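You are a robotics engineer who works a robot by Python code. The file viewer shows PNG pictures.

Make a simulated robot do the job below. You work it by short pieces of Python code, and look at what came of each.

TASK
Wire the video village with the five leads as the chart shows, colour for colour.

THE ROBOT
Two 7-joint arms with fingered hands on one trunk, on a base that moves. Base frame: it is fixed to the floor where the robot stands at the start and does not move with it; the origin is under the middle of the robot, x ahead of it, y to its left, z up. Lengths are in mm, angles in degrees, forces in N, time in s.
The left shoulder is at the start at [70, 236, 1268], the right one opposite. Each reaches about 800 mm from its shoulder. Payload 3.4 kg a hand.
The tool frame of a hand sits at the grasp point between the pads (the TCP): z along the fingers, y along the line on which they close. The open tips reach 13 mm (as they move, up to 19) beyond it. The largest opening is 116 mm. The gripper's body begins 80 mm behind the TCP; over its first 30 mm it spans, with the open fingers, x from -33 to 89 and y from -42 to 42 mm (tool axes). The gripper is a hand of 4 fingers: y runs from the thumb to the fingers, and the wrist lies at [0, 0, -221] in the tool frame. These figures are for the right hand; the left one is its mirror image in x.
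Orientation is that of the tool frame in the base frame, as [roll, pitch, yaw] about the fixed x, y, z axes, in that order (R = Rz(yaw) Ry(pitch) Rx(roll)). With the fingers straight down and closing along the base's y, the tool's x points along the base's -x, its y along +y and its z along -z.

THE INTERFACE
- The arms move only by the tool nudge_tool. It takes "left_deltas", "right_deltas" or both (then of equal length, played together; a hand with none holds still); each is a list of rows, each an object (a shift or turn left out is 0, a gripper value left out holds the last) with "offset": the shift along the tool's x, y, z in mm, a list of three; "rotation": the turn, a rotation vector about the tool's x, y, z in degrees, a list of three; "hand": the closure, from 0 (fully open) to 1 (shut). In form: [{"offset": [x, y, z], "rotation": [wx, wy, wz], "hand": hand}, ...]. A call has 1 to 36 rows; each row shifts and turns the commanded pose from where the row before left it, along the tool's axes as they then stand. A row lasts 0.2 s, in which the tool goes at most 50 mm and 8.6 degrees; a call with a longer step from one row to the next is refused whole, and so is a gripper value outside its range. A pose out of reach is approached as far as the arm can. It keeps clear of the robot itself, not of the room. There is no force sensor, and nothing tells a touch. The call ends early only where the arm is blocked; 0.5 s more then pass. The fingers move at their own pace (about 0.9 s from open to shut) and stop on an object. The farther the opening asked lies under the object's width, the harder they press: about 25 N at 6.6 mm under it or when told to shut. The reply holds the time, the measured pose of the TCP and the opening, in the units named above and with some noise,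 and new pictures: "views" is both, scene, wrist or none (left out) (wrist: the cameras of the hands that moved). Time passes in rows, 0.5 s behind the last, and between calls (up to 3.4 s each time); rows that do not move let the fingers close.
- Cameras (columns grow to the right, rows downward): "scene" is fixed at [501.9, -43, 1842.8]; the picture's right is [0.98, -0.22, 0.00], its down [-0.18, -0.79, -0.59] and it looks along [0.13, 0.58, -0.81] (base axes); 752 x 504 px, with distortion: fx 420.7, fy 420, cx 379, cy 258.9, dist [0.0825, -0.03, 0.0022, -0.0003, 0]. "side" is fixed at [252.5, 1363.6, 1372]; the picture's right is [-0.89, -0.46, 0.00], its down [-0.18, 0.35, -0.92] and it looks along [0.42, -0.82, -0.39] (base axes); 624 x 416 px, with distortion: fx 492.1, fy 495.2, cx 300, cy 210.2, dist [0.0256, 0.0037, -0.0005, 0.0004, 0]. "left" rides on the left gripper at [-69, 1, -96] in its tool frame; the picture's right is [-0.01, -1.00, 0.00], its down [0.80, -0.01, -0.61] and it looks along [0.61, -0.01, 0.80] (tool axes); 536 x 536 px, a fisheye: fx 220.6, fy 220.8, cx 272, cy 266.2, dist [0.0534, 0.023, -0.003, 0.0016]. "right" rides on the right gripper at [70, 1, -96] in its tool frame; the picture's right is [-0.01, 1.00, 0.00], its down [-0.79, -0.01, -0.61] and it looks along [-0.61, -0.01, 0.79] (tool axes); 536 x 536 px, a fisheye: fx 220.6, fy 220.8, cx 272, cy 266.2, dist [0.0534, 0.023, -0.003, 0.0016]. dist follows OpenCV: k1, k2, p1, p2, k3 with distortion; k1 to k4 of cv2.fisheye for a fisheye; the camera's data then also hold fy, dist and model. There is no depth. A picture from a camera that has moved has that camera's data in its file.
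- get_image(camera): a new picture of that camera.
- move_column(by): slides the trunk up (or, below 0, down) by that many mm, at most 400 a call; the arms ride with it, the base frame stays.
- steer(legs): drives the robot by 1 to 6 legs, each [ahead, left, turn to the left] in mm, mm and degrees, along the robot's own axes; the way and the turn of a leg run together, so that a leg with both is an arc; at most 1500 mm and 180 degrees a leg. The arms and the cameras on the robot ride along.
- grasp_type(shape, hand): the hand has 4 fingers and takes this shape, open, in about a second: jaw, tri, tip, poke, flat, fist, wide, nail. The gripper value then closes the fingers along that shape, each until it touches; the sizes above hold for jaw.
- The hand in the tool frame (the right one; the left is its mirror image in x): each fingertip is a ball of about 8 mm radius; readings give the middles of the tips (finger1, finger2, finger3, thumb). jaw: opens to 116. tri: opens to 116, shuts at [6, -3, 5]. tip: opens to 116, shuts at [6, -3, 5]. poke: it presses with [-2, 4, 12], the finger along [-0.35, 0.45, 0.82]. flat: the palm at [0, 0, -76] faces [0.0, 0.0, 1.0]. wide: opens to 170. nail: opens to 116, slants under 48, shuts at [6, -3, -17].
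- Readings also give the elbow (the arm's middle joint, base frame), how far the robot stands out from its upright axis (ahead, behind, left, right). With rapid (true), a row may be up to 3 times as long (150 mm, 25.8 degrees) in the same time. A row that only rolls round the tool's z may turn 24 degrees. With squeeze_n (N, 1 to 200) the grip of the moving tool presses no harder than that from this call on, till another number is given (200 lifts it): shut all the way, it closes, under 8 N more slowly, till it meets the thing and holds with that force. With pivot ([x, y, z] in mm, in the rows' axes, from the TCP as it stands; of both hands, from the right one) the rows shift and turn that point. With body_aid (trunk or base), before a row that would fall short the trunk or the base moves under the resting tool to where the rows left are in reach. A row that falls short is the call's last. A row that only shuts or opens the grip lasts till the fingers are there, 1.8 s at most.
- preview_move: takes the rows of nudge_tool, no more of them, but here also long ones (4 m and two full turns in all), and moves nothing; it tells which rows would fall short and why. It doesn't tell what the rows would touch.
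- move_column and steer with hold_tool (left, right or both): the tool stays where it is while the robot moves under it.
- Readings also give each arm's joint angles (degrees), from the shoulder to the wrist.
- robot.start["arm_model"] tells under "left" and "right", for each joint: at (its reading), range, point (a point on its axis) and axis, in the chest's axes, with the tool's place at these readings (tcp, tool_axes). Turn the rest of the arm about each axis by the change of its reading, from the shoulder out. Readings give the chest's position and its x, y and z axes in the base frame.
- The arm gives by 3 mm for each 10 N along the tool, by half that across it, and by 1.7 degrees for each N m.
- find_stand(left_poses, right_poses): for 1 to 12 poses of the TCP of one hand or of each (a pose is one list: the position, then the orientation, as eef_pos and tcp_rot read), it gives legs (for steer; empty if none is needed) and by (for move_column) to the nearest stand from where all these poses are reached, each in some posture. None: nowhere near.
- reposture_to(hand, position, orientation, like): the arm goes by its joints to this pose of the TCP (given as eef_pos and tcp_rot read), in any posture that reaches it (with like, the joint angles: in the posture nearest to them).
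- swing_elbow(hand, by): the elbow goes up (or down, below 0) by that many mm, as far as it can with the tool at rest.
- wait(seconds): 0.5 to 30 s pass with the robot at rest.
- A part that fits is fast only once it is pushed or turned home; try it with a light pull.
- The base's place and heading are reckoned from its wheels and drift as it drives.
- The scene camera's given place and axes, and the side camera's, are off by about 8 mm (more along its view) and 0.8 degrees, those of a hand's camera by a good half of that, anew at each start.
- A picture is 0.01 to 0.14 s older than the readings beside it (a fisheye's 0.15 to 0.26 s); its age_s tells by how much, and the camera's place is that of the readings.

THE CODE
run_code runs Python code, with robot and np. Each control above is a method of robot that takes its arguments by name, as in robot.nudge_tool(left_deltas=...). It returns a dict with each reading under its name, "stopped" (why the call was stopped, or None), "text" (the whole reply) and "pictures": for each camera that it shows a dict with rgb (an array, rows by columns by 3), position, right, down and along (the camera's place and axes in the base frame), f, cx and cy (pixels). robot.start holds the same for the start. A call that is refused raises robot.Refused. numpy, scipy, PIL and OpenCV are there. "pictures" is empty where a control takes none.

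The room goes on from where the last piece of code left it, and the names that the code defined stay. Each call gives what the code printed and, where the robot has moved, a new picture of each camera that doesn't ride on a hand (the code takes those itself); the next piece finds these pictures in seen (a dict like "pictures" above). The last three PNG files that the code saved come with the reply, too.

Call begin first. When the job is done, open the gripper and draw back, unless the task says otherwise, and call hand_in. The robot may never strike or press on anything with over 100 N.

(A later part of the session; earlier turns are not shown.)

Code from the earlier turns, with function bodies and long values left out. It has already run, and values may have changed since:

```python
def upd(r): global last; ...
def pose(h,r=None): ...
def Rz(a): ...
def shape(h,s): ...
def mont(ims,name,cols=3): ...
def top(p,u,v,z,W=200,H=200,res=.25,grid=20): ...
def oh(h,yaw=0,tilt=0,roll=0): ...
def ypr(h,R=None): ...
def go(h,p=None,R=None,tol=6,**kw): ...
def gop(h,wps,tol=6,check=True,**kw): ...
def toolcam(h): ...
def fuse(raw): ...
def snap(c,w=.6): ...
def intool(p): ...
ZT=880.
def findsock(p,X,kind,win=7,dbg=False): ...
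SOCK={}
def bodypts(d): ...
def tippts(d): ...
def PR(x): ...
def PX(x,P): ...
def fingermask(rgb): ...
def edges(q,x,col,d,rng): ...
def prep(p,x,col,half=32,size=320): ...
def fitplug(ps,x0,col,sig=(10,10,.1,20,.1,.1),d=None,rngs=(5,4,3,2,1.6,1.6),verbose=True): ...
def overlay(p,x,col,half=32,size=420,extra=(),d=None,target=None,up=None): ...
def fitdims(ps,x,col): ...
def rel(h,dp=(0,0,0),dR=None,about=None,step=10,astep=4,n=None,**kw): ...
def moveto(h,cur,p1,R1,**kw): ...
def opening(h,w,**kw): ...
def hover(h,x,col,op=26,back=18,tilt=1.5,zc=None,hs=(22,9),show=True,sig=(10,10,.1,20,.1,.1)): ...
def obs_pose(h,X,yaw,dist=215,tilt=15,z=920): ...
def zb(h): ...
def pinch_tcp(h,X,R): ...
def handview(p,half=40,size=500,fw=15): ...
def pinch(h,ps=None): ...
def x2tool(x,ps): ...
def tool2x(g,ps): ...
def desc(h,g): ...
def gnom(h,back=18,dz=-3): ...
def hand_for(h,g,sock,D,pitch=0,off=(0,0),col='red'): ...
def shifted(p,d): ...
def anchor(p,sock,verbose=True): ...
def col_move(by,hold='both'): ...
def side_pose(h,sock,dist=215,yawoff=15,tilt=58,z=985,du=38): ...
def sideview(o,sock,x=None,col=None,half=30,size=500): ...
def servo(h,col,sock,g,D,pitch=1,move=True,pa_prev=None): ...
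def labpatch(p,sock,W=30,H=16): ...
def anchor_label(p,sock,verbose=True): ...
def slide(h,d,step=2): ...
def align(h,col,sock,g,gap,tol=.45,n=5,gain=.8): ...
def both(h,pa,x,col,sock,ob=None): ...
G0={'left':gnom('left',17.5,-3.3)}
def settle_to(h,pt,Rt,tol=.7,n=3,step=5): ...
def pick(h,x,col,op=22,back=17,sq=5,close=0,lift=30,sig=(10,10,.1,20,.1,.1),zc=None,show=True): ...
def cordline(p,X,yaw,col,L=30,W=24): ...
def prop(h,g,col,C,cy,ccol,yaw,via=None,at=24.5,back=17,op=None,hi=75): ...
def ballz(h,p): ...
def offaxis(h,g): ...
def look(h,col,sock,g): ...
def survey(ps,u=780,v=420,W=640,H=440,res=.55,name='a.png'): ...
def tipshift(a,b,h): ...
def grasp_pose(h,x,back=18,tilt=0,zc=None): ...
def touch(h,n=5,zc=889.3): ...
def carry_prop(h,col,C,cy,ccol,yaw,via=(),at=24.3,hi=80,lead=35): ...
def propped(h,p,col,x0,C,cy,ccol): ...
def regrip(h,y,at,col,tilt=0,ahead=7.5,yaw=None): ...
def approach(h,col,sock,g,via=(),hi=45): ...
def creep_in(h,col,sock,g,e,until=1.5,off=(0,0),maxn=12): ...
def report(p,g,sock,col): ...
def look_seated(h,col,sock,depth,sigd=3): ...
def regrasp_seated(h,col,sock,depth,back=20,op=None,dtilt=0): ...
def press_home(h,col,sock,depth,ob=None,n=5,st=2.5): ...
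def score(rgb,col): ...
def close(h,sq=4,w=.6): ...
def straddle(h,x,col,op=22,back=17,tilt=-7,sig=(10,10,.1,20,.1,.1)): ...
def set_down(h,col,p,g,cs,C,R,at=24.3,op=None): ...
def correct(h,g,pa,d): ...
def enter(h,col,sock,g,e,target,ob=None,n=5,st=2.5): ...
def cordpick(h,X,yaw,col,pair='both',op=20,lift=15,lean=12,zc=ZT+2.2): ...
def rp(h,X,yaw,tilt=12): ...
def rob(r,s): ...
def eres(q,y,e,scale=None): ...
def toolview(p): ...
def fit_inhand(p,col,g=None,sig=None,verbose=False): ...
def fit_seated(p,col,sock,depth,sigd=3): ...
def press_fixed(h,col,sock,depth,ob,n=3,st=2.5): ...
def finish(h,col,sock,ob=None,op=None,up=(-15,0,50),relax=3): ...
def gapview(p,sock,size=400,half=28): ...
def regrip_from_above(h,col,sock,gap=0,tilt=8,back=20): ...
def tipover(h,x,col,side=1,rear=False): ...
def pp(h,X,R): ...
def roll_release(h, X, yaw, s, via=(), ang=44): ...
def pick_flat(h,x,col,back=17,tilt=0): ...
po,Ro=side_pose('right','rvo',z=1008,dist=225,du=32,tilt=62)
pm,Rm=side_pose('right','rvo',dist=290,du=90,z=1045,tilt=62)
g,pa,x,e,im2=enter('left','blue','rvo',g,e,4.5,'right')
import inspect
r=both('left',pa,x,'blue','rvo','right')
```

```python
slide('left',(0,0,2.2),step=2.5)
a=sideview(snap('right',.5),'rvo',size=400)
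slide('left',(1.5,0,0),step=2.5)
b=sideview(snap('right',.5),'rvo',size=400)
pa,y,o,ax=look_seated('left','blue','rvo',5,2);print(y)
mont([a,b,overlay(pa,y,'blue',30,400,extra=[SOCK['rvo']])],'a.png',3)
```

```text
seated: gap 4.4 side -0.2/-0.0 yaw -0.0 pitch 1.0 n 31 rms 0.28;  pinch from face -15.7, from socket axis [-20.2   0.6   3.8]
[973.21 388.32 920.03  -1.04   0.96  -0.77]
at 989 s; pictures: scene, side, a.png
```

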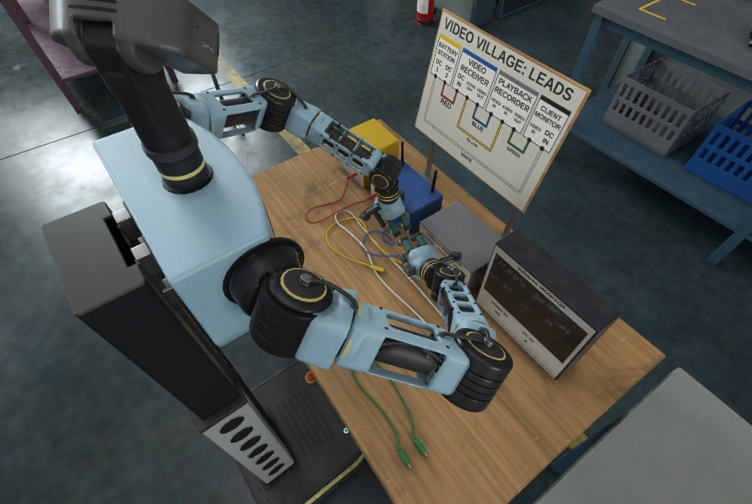

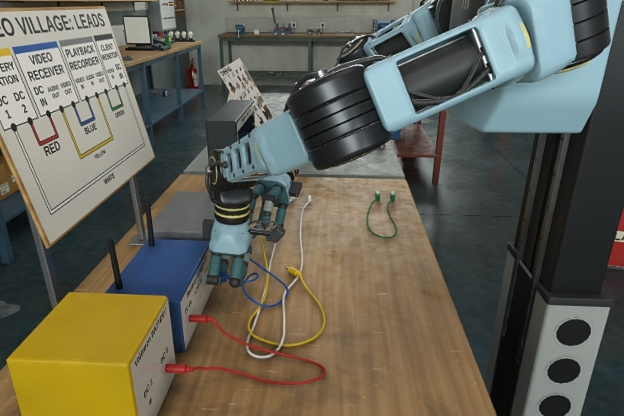

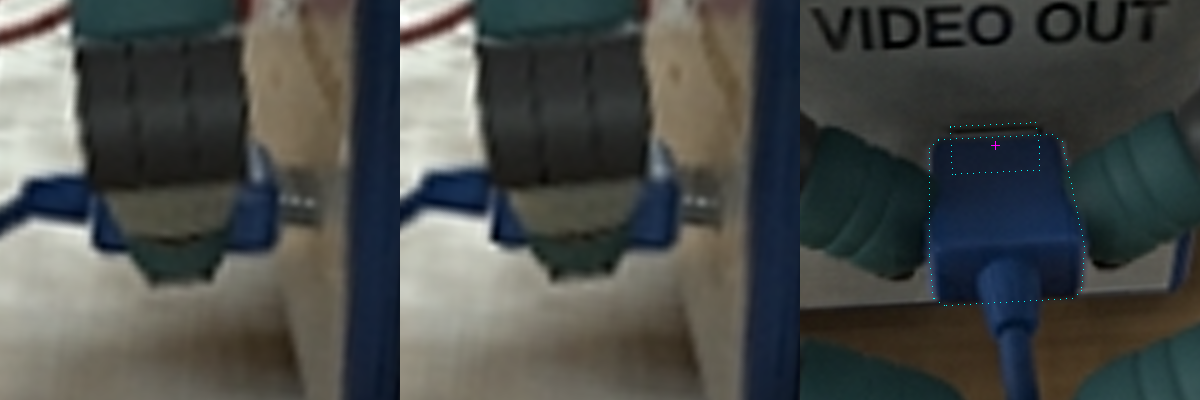

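```python
slide('left',(2,0,0),step=2.5)
a=sideview(snap('right',.5),'rvo',size=400)
pa,y,o,ax=look_seated('left','blue','rvo',5.5,2);print(y)
mont([a,overlay(pa,y,'blue',30,400,extra=[SOCK['rvo']])],'a.png',3)
```

```text
seated: gap 3.4 side -0.1/-0.1 yaw 0.1 pitch 2.3 n 47 rms 0.27;  pinch from face -16.1, from socket axis [-19.4   0.6   3.6]
[974.26 388.18 920.02  -0.97   2.28  -0.39]
at 991 s; pictures: scene, side, a.png
```

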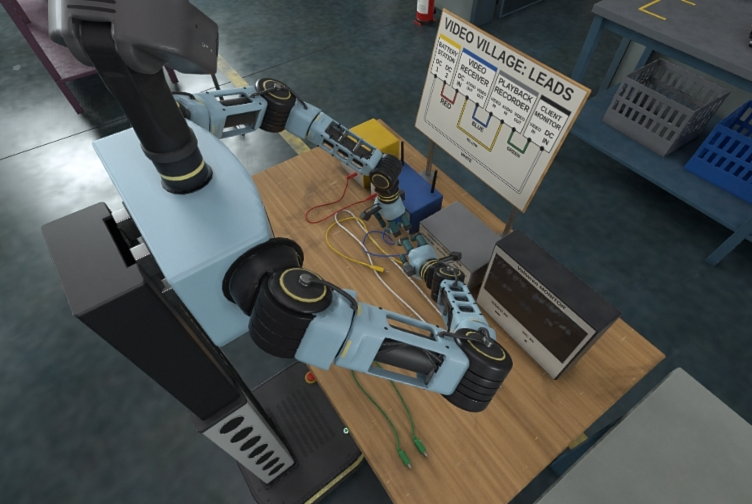

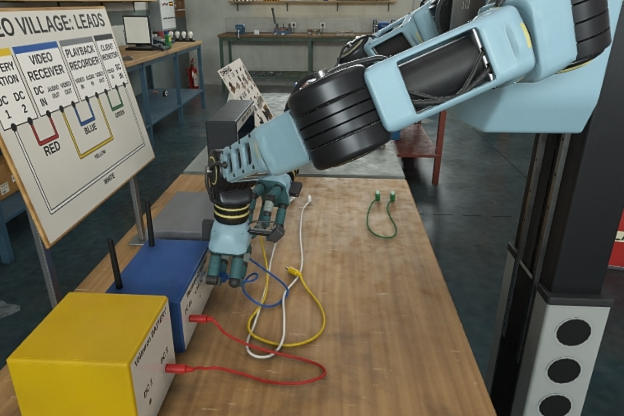

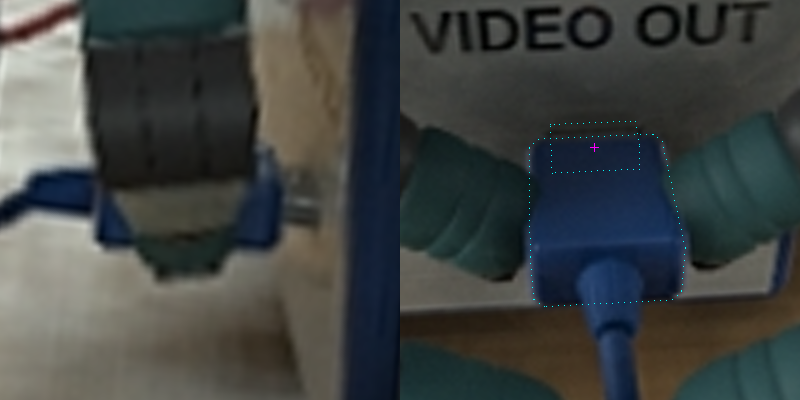

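```python
slide('left',(-1.5,0,0))
pa,y=regrasp_seated('left','blue','rvo',5.6,dtilt=8,op=29)
mont([sideview(snap('right',.5),'rvo',size=400),overlay(pa,y,'blue',30,400,extra=[SOCK['rvo']])],'a.png',3)
```

```text
seated: gap 2.3 side -0.2/-0.1 yaw -0.4 pitch -4.2 n 80 rms 0.20;  pinch from face -15.0, from socket axis [-17.3   1.    3.4]
  seated: gap 2.7 side 0.1/-0.1 yaw -1.3 pitch -4.6 n 66 rms 0.24;  pinch from face -21.1, from socket axis [-23.8   0.3   0.8]
  seated: gap 2.7 side -0.2/-0.1 yaw -0.2 pitch -4.1 n 69 rms 0.18;  pinch from face -21.4, from socket axis [-24.   -0.1   0.6]
  seated: gap 3.1 side -0.0/-0.0 yaw -1.1 pitch -5.0 n 73 rms 0.22;  pinch from face -19.3, from socket axis [-22.5  -0.3  -0.2]
at 999 s; pictures: scene, side, a.png
```

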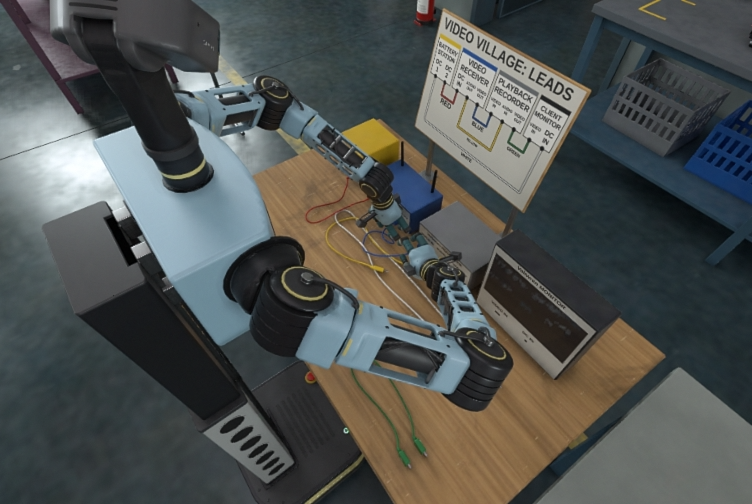

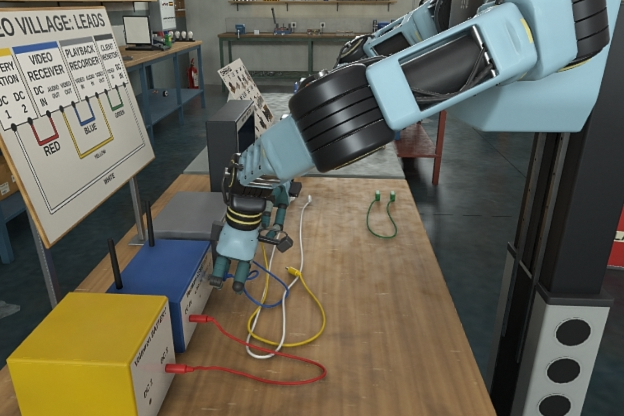

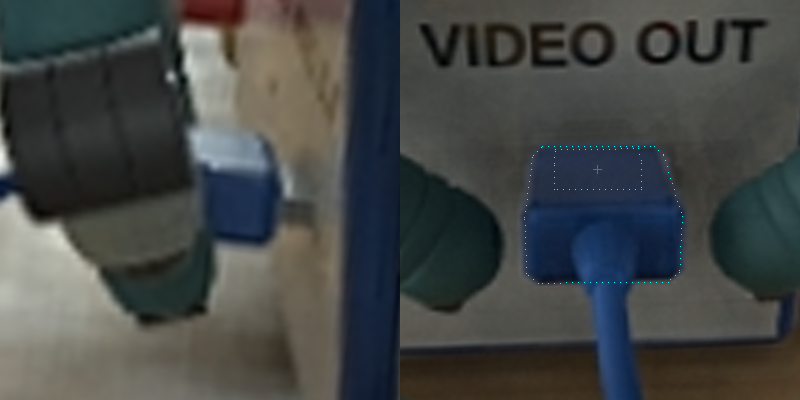

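```python
slide('left',(0,0,.8))
opening('left',6,squeeze_n=30)
press_fixed('left','blue','rvo',8,'right',3,st=3)
```

```text
seated: gap 3.5 side 0.0/-0.0 yaw -1.3 pitch -1.2 n 35 rms 0.17;  pinch from face -17.8, from socket axis [-21.4  -0.1   0.7]
  seated: gap 2.7 side -0.1/-0.0 yaw 1.4 pitch -1.3 n 33 rms 0.18;  pinch from face -17.9, from socket axis [-20.6  -0.4   1.1]
  seated: gap -1.1 side 0.4/-0.1 yaw 0.6 pitch -0.9 n 32 rms 0.14;  pinch from face -17.1, from socket axis [-15.9  -0.5   0.8]
at 1005 s; pictures: scene, side, b.png
```

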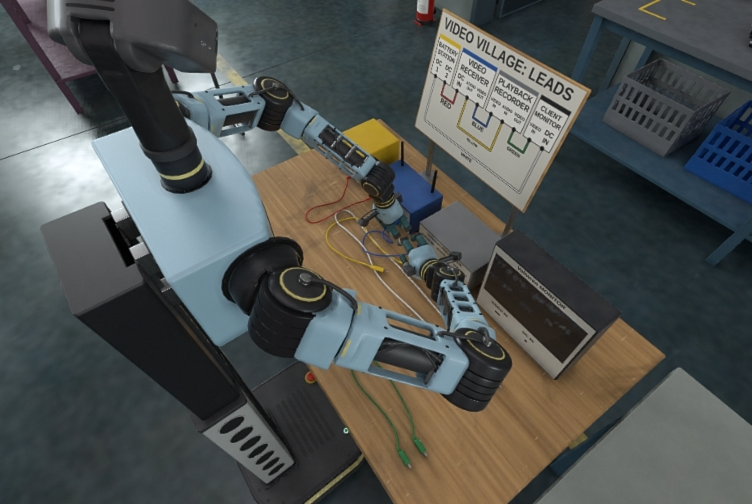

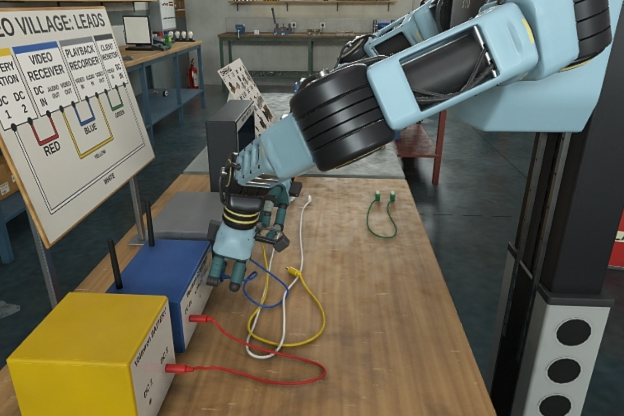

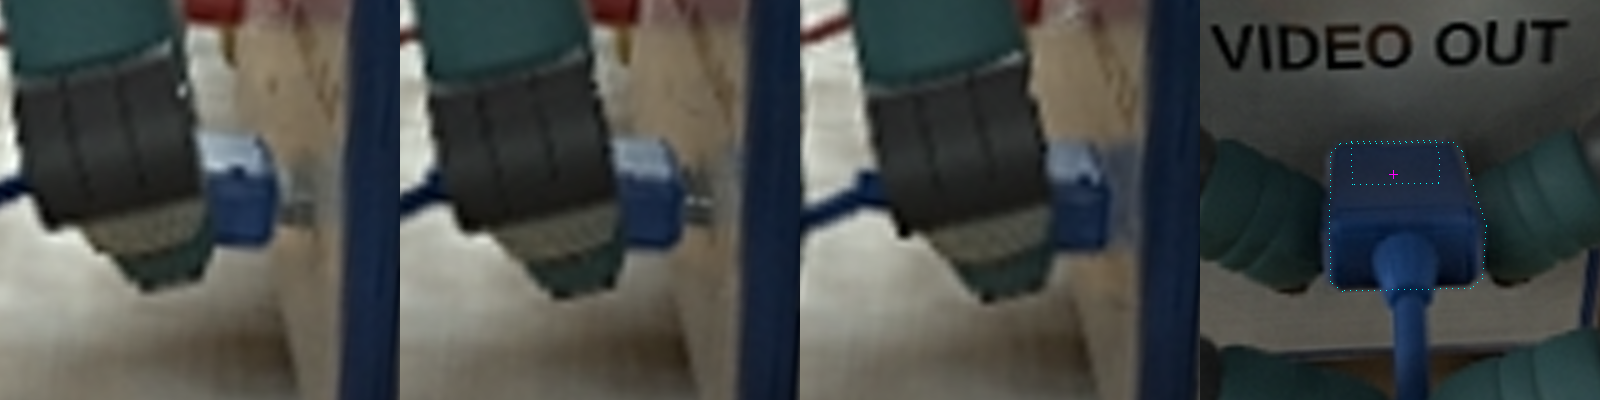

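```python
slide('left',(2.5,0,0),step=2.5)
a=sideview(snap('right',.5),'rvo',size=400)
slide('left',(-2.5,0,0));opening('left',34);slide('left',(-5,0,0));rel('left',(-10,0,50),step=8)
b=sideview(snap('right',.5),'rvo',size=400)
p=snap('left',0)
mont([a,b,handview(p,60,400)],'a.png',3)
```

```text
at 1011 s; pictures: scene, side, a.png
```

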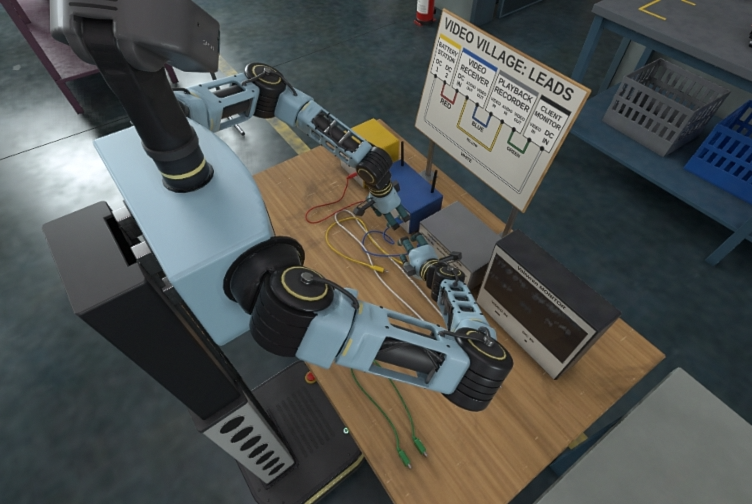

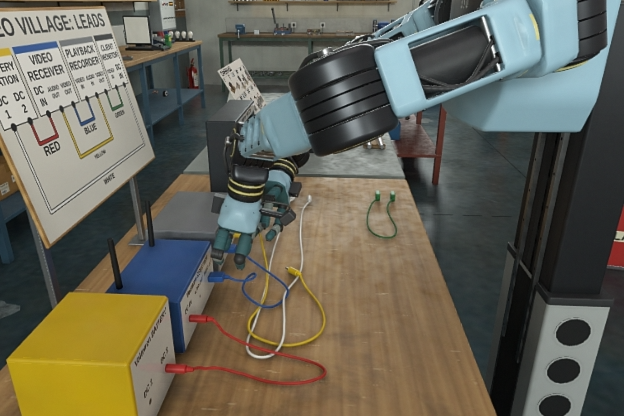

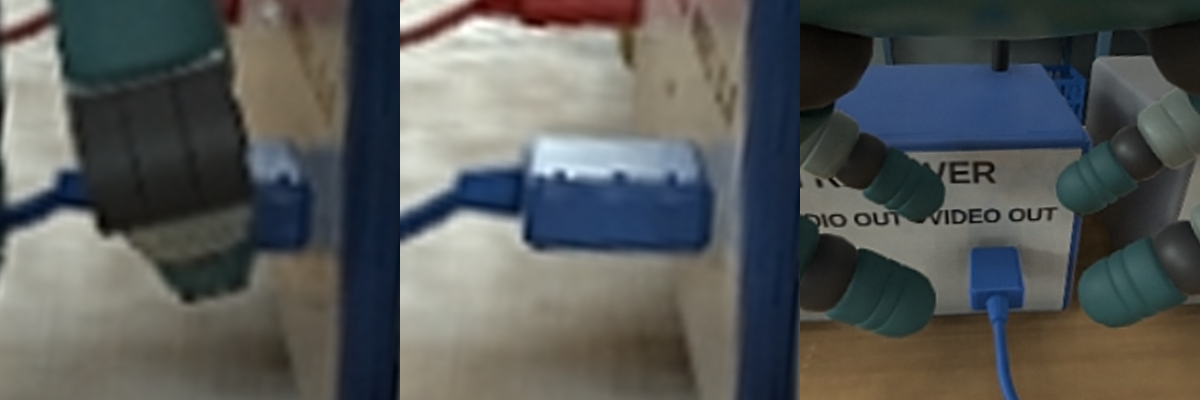

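```python
print(pose('left'),pose('right'));print(po,pm)
```

```text
(array([936.08, 388.34, 949.1 ]), array([[ 0.98, -0.03,  0.22],
       [-0.03, -1.  , -0.02],
       [ 0.22,  0.02, -0.98]])) (array([901.06, 267.03, 963.3 ]), array([[ 0.97, -0.12,  0.23],
       [-0.26, -0.45,  0.85],
       [-0.  , -0.88, -0.47]]))
[900.4  264.58 966.29] [ 842.41  200.63 1003.29]
at 1011 s; pictures: none, as the robot has not moved
```

```python
gop('right',[(pm,Rm),([830,130,1030],oh('right',0))],quiet=True)
opening('right',116)
gop('left',[([860,420,1030],oh('left',0)),([770,400,1030],oh('left',0))],quiet=True)
shape('left','jaw');opening('left',116)
pl=snap('left');pr=snap('right',0)
survey([pl,pr],800,280,800,440,.6)
```

```text
right at [ 829.74  128.31 1032.8 ] err [-0.26 -1.69  2.8 ] ang 0.1 open 25.4 J [ 70.  52. -86. 120.  73. -85. -22.] elb [ 685. -141. 1288.]
left at [ 767.09  399.95 1032.7 ] err [-2.91 -0.05  2.7 ] ang 0.4 open 33.5 J [  83.   43. -103.  129.   74.  -80.   -1.] elb [ 729.  694. 1318.]
at 1022 s; pictures: scene, side, a.png
```

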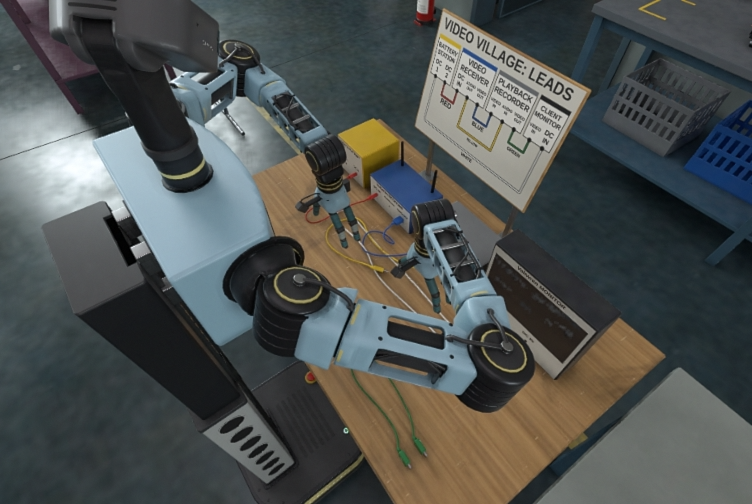

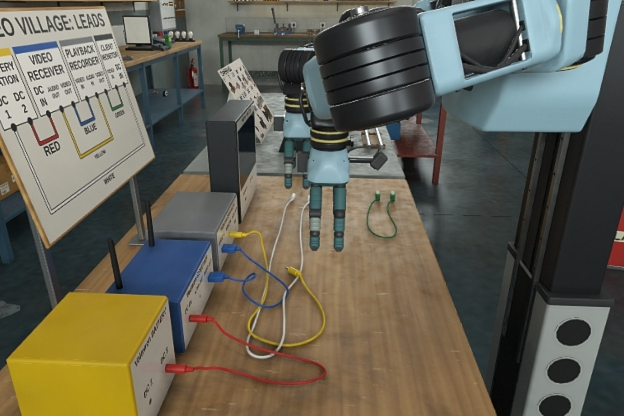

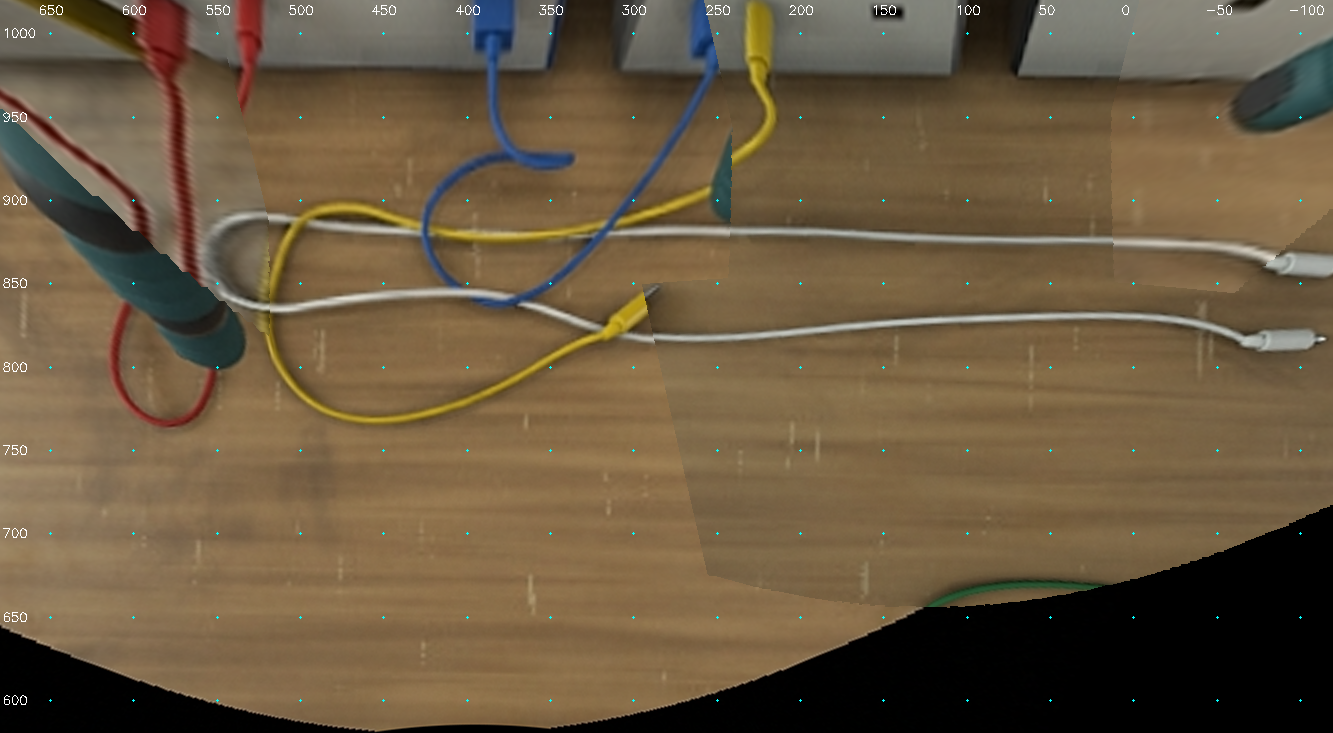

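```python
x=fitplug([pl],[838,292,887,-48,-5,0],'yellow',sig=(10,10,1,20,5,.1),rngs=(6,5,4,3,2,1.6))
shape('left','nail');opening('left',24)
pg,Rg=grasp_pose('left',x,17,0,891.3)
gop('left',[(pg+[0,0,70],Rg),(pg+[0,0,25],Rg)],quiet=True)
p=snap('left')
x=fitplug([p],x,'yellow',sig=(10,10,1,20,5,.1),rngs=(6,5,4,3,2,1.6))
mont([overlay(p,x,'yellow',45,600),top(p,x[0]-10,x[1]+10,884,100,100,1/6,10)],'a.png')
```

```text
yellow fit [837.7  293.03 887.7  -49.85  -8.42  -0.  ] n [59] rms 0.19 mean -0.05
left at [817.19 317.33 895.5 ] err [ 2.71 -3.21 -3.2 ] ang 0.2 open 24.7 J [  71.   17. -112.   94.   68.  -65.  -55.] elb [ 763.  586. 1255.]
yellow fit [838.18 294.09 886.95 -50.07 -10.85  -0.  ] n [62] rms 0.15 mean 0.01
at 1028 s; pictures: scene, side, a.png
```

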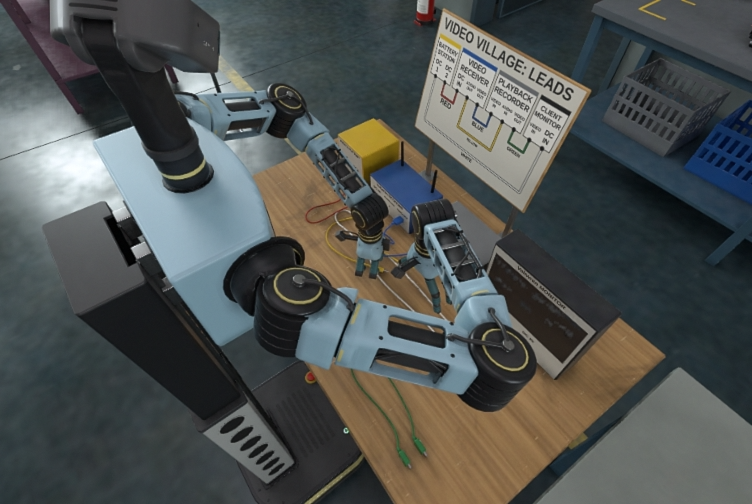

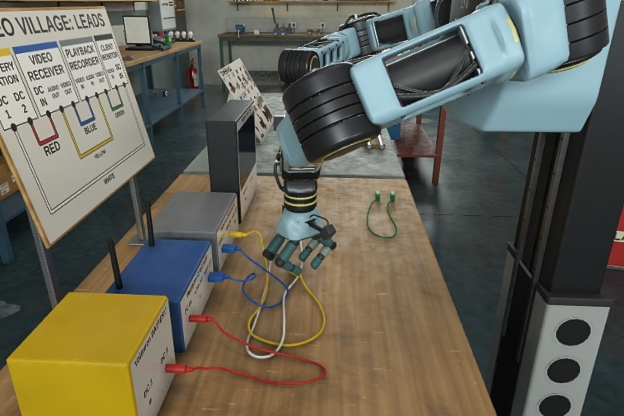

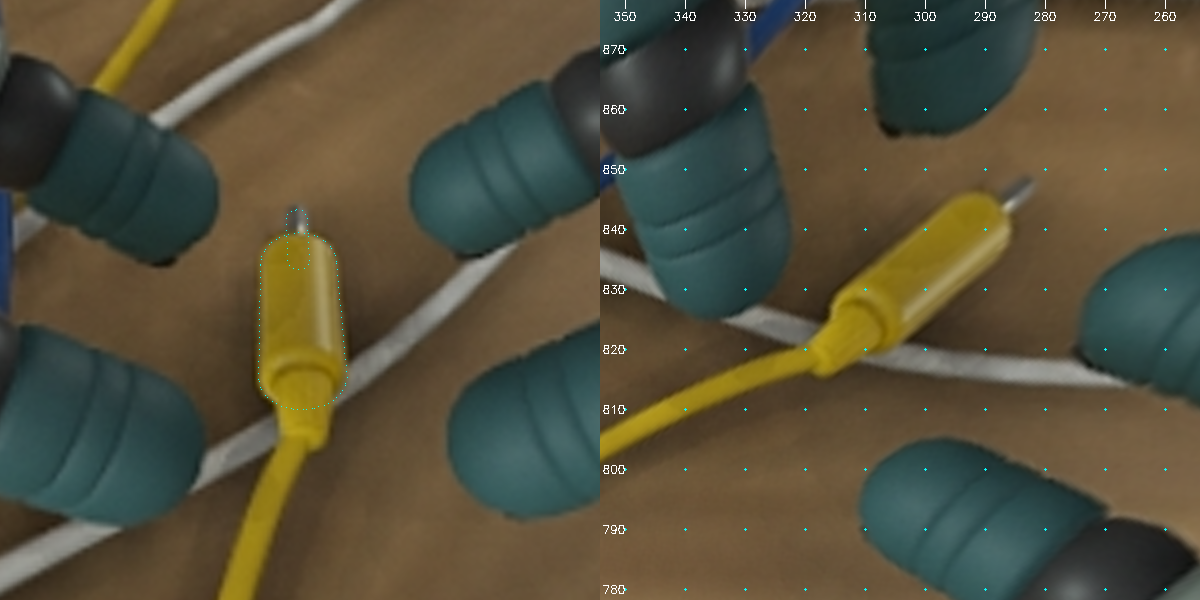

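```python
opening('left',18)
sg=(10,10,.7,20,3,.1)
p=snap('left');pg,Rg=grasp_pose('left',x,10,0,891.3)
moveto('left',p['pose'],pg+[0,0,9],Rg,step=6);p=snap('left');x=fitplug([p],x,'yellow',sig=sg);pg,Rg=grasp_pose('left',x,10,0,891.3)
moveto('left',p['pose'],pg+[0,0,3],Rg,step=3);p=snap('left');x=fitplug([p],x,'yellow',sig=sg);pg,Rg=grasp_pose('left',x,10,0,891.3)
a=overlay(p,x,'yellow',40,500)
moveto('left',p['pose'],pg,Rg,step=3);p=touch('left')
x=fitplug([p],x,'yellow',sig=sg);g=x2tool(x,p['pose']);print(offaxis('left',g),ballz('left',p))
mont([a,overlay(p,x,'yellow',40,500)],'a.png')
```

```text
yellow fit [838.75 293.82 887.28 -49.59  -9.94  -0.  ] n [57] rms 0.25 mean -0.05
yellow fit [838.75 293.96 886.6  -49.93  -9.6   -0.  ] n [61] rms 0.18 mean 0.00
  touch [890.9 890.8 891.2 890.8]
yellow fit [839.22 291.96 885.79 -48.84 -10.67  -0.01] n [54] rms 0.12 mean 0.02
[-12.09  -0.82   2.82] 890.7997766318874
at 1038 s; pictures: scene, side, a.png
```

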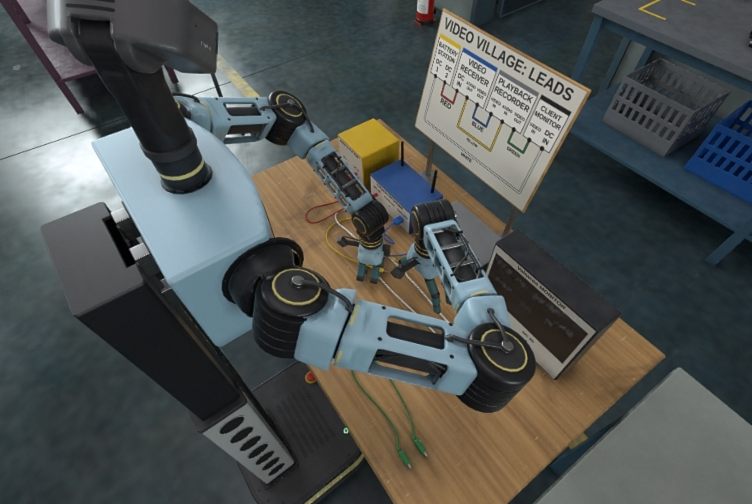

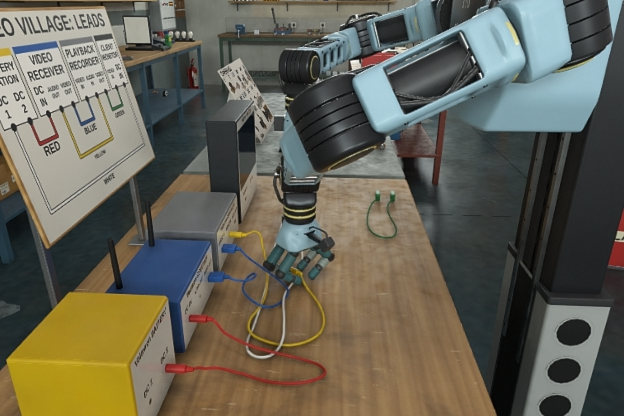

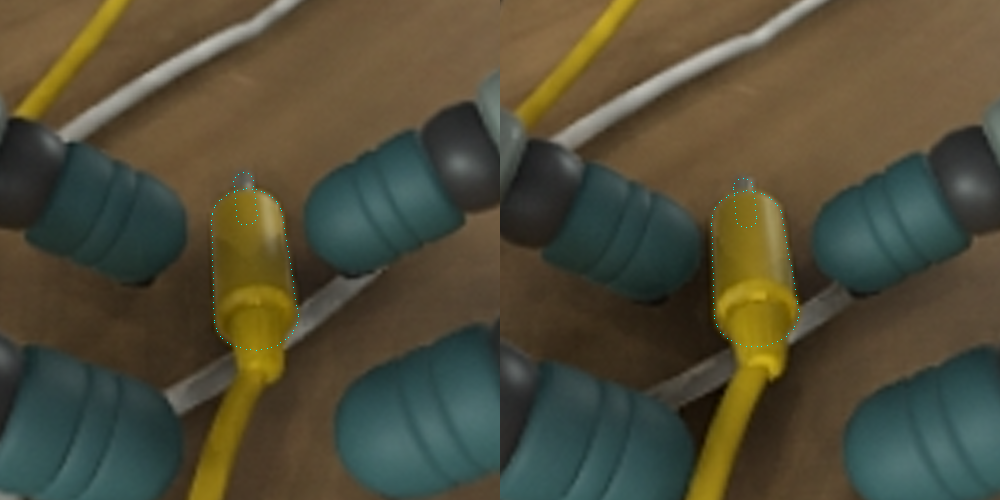

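```python
rel('left',(0,0,8),step=3);p=snap('left');x=fitplug([p],x,'yellow',sig=sg)
pg,Rg=grasp_pose('left',x,6,-3,891.3);moveto('left',p['pose'],pg+[0,0,2],Rg,step=3);p=snap('left');x=fitplug([p],x,'yellow',sig=sg)
pg,Rg=grasp_pose('left',x,6,-3,891.3);moveto('left',p['pose'],pg,Rg,step=3);p=touch('left',n=2)
x=fitplug([p],x,'yellow',sig=sg);g=x2tool(x,p['pose']);print(offaxis('left',g),ballz('left',p),ypr('left'))
mont([overlay(p,x,'yellow',40,500)],'a.png')
```

```text
yellow fit [838.1  291.36 885.39 -46.51 -10.41  -0.  ] n [57] rms 0.12 mean 0.01
yellow fit [839.69 290.56 885.83 -45.79  -8.63  -0.  ] n [63] rms 0.19 mean -0.02
  touch [890.2 888.4 888.3]
yellow fit [839.17 291.15 885.72 -45.66  -5.75  -0.  ] n [55] rms 0.19 mean 0.03
[-5.32  0.06  2.1 ] 888.3345777561099 [-45.71  -3.     0.2 ]
at 1044 s; pictures: scene, side, a.png
```

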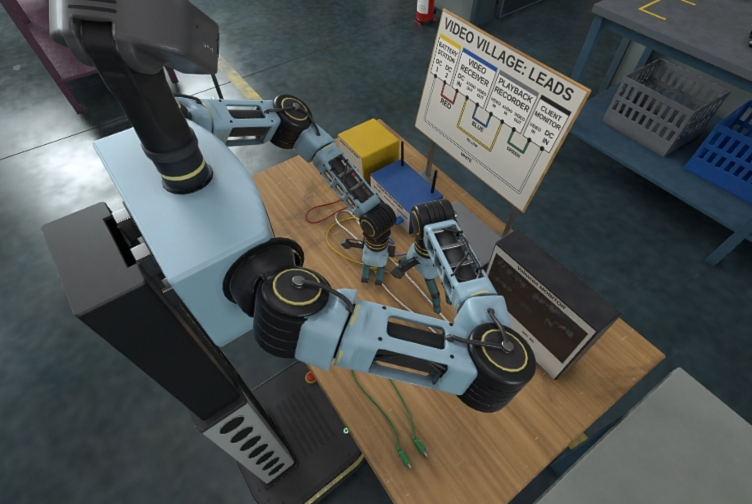

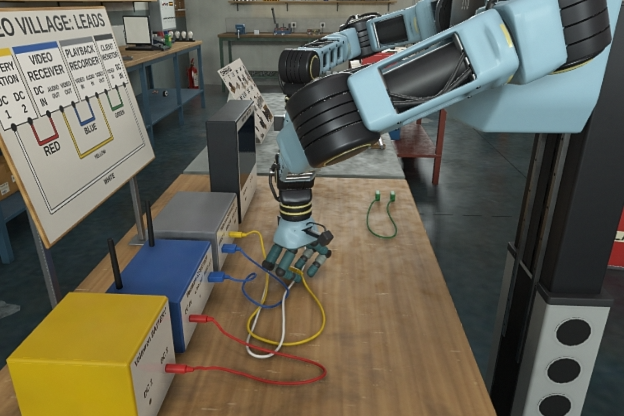

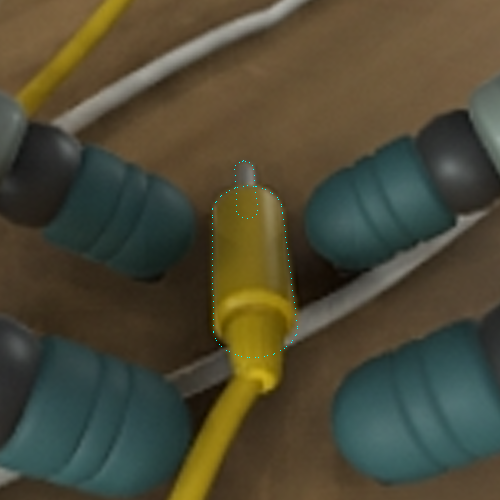

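```python
p=shifted(p,np.array([0,0,889.4-ballz('left',p)]));x=fitplug([p],x,'yellow',sig=(10,10,.3,20,3,.1));g=x2tool(x,p['pose']);G0['left']=(g[0]*[1,0,1],g[1]);print(offaxis('left',g))
C,cy=cordline(pl,(817,278),-95,'white',L=24,W=20)
C=C+Rz(cy)[:,0]*(-20);C[2]=ZT+2.2;print(C,cy)
rel('left',(0,0,1.5));opening('left',3,squeeze_n=4);upd(robot.wait(seconds=.5))
p,g,cs,target,R=carry_prop('left','yellow',C,cy-4,'white',-10,hi=15)
print(offaxis('left',g),tool2x(g,p['pose']),cs)
mont([overlay(p,tool2x(g,p['pose']),'yellow',40,500,extra=[C])],'a.png')
```

```text
yellow fit [839.84 290.4  885.9  -45.77  -5.14  -0.01] n [56] rms 0.19 mean -0.02
[-6.38  0.09  2.94]
  cord [816.46 278.05 882.2 ] yaw -93.3 w 5.6 ok 96 sd 0.12
[817.62 298.01 882.2 ] -93.32050913548923
  cord [825.85 311.07 882.2 ] yaw -113.4 w 3.4 ok 34 sd 0.08
  cord side hidden
[-6.19 -0.07  2.87] [840.7  295.04 896.41  -1.92 -11.2    0.3 ] [array([825.85, 311.07, 882.2 ])]
at 1052 s; pictures: scene, side, a.png
```

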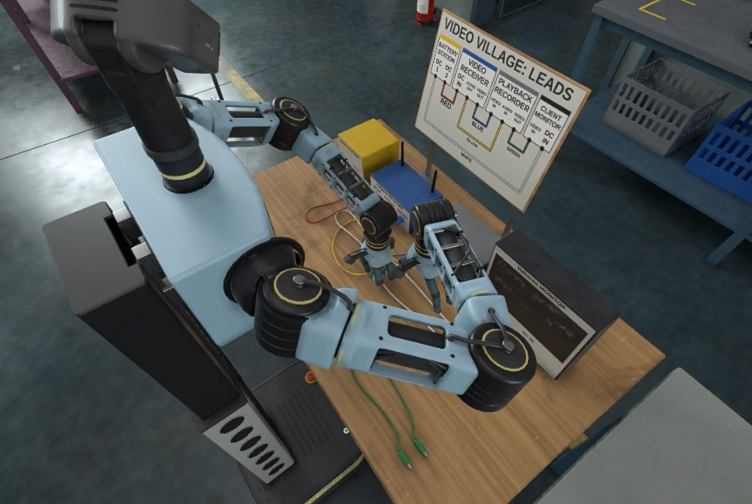

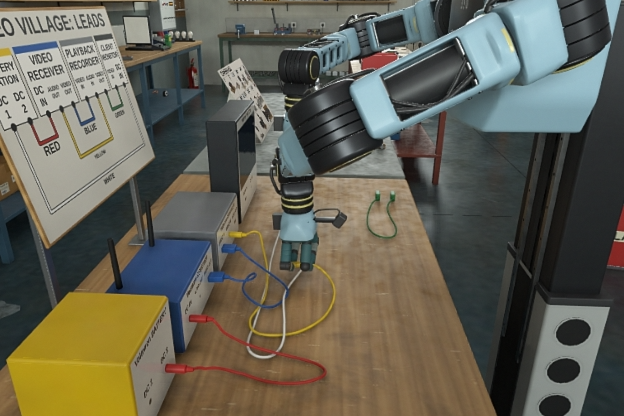

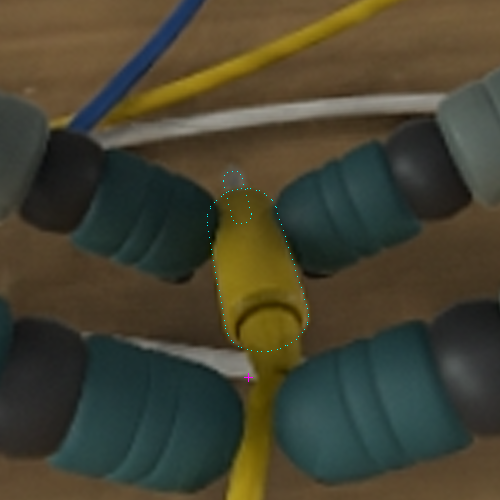

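```python
C=np.array([820.,296,882.2])
y2,at2,C=set_down('left','yellow',p,g,[],C,R,at=22.5)
print(y2)
```

```text
set down by [ 1.83 -0.24 -9.78]
yellow fit [841.55 294.87 886.35  -3.36 -10.55   0.3 ] n [43] rms 0.15 mean 0.01
  cord 21.5 behind the face
[841.55 294.87 886.35  -3.36 -10.55   0.3 ]
at 1060 s; pictures: scene, side, a.png
```

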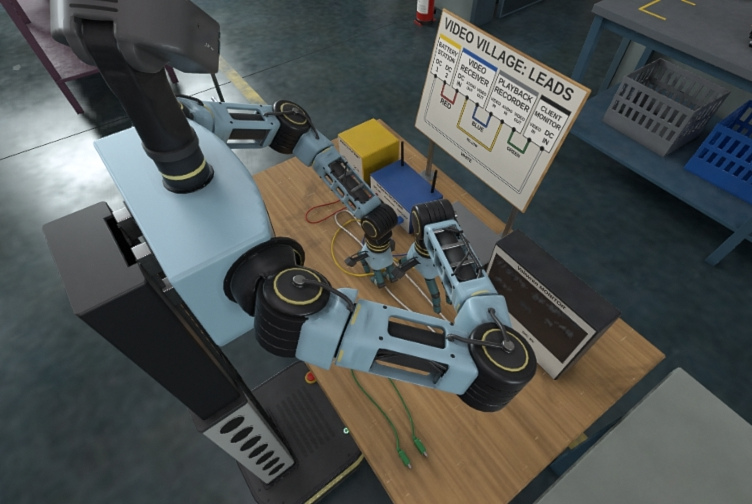

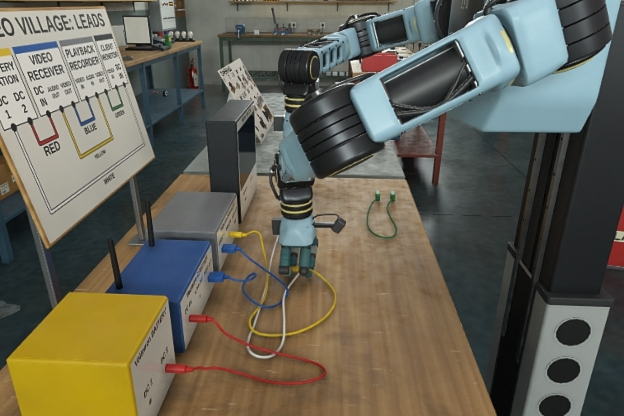

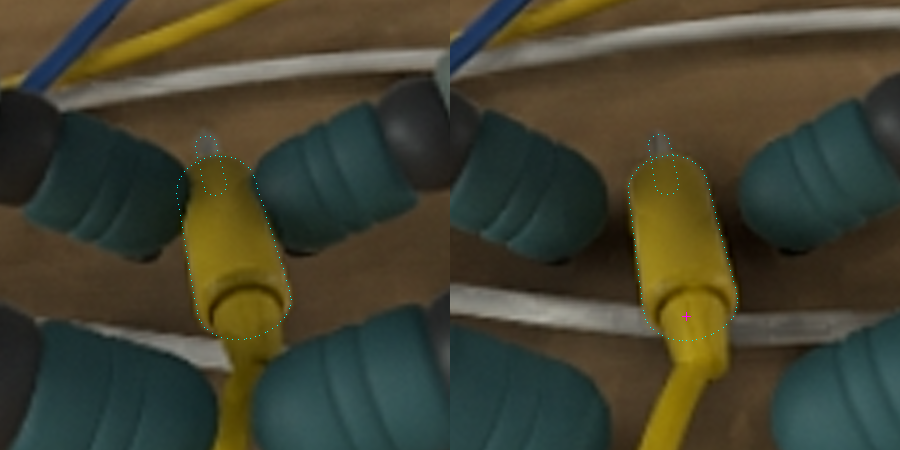

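```python
p=regrip('left',y2,23,'yellow',tilt=0)
y=fitplug([p],y2,'yellow',sig=(5,5,.5,10,2,.1));g=x2tool(y,p['pose']);G0['left']=(g[0]*[1,0,1],g[1]);print(offaxis('left',g))
a=overlay(p,y,'yellow',32,450)
rel('left',(0,0,1.5));opening('left',3.7,squeeze_n=6);upd(robot.wait(seconds=.6))
rel('left',(0,0,30),step=8);p=snap('left');g=fit_inhand(p,'yellow',verbose=True)
mont([a,overlay(p,tool2x(g,p['pose']),'yellow',32,450)],'a.png')
```

```text
touch [891.7 889.1 888.7]
yellow fit [837.8  293.45 886.54  -3.44 -10.61   0.3 ] n [46] rms 0.12 mean -0.03
[-12.11   1.79   0.54]
  in hand: pinch at [-12.2    0.21   0.43] yaw 6.2 pitch -12.0 roll 0.4 n 36 rms 0.28 scale 1.019
at 1071 s; pictures: scene, side, a.png
```

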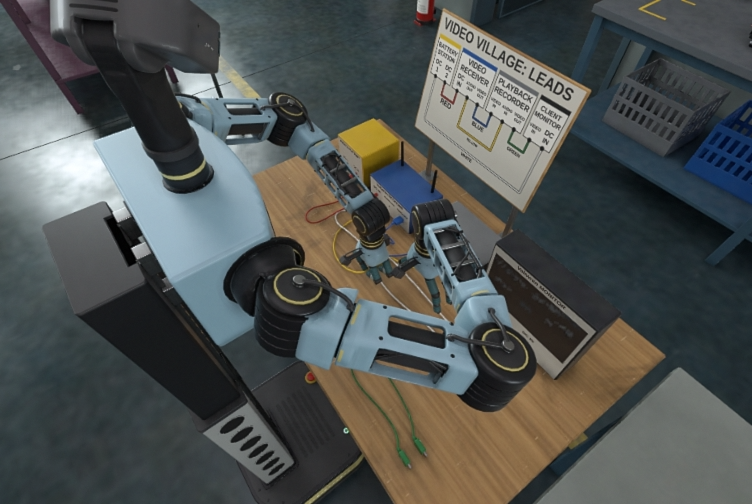

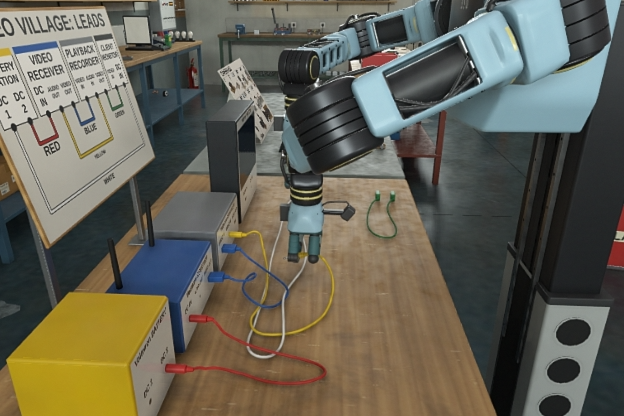

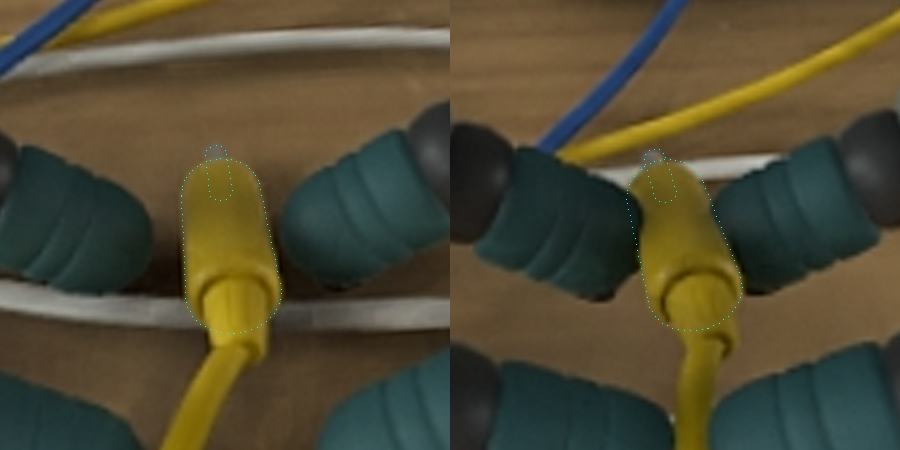

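```python
G0['left']=g
p0,R0=pose('left')
pt,Rt=hand_for('left',g,'rau',14+32,0,col='yellow');print(pt,ypr('left',Rt))
g,pa,x,e=approach('left','yellow','rau',g,via=[(p0+[0,20,45],R0),([830,440,965],Rt)],hi=35)
opening('right',25)
pm,Rm=side_pose('right','rau',dist=290,du=90,z=1030);po,Ro=side_pose('right','rau')
gop('right',[(pm,Rm),(po,Ro)],quiet=True)
g,pa,x,e=look('left','yellow','rau',g)
both('left',pa,x,'yellow','rau','right')
```

```text
[905.5  453.17 899.48] [-7.11 11.95  1.29]
left at [902.81 455.15 900.5 ] err [-2.7   1.98  1.02] ang 0.4 open 5.4 J [  74.   40. -112.   98.   57.  -57.  -23.] elb [ 729.  688. 1276.]
  tip [-33.1   2.9  -0.3] ypr 0.0 -3.0 0.7 pinch [-12.1  -0.1   0.4]
  tip [-18.7  -0.1  -0.6] ypr 0.3 0.8 0.3 pinch [-12.   -0.1   0.5]
right at [893.38 330.59 940.2 ] err [-1.06 -2.66  2.79] ang 0.3 open 25.1 J [  64.   33. -111.   88.  -16.    7. -104.] elb [ 723.  -68. 1236.]
  tip [-19.3   0.9  -0.3] ypr 0.1 1.2 0.3 pinch [-12.   -0.1   0.5]
at 1085 s; pictures: scene, side, a.png
```

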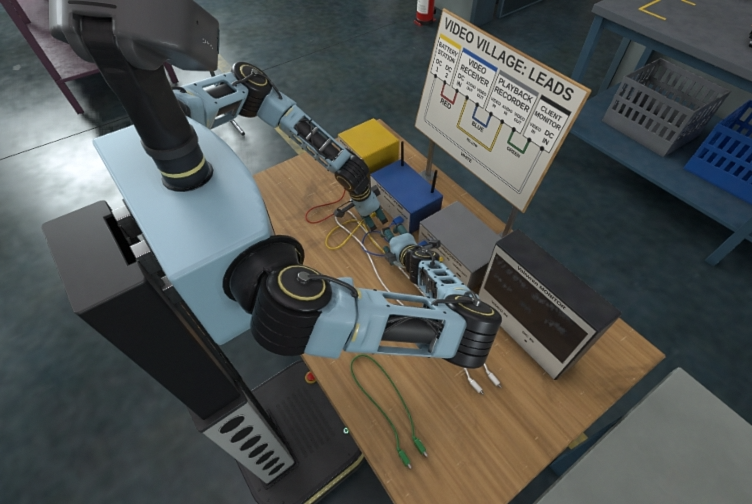

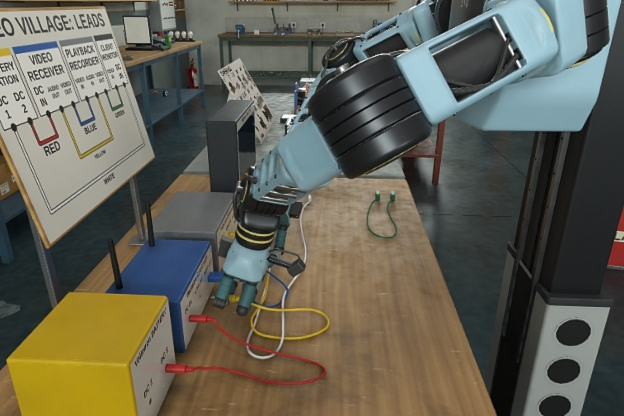

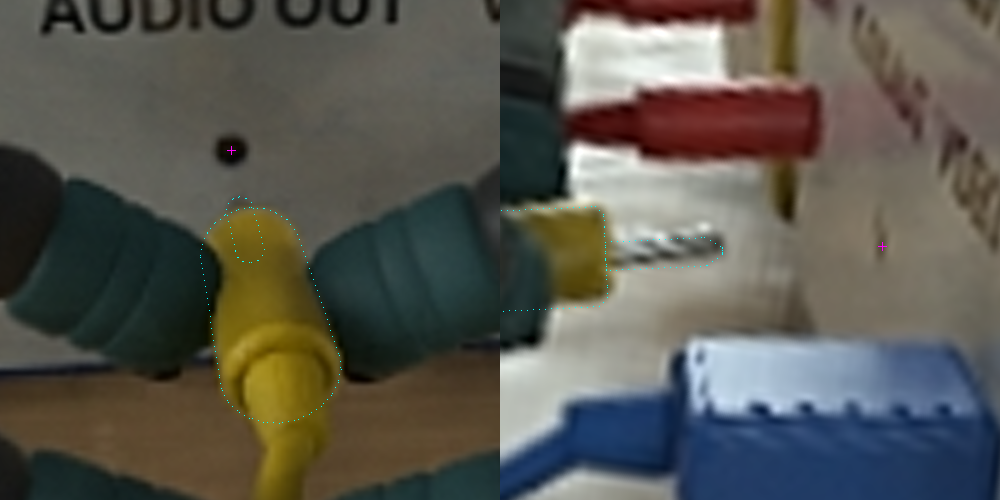

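```python
g,pa,x,e=creep_in('left','yellow','rau',g,e,until=-3)
both('left',pa,x,'yellow','rau','right')
```

```text
tip [-12.9  -1.3   0.2] ypr 0.5 1.4 0.2 pinch [-11.7  -0.    0.5]
  tip [-7.2 -1.4  0.7] ypr 0.2 2.0 0.3 pinch [-11.7  -0.    0.5]
  tip [-4.6 -0.1 -0.7] ypr 0.0 2.1 0.4 pinch [-11.9  -0.    0.5]
  tip [-2.2 -0.5 -0.2] ypr 0.0 1.4 0.4 pinch [-11.7  -0.    0.5]
at 1091 s; pictures: scene, side, a.png
```

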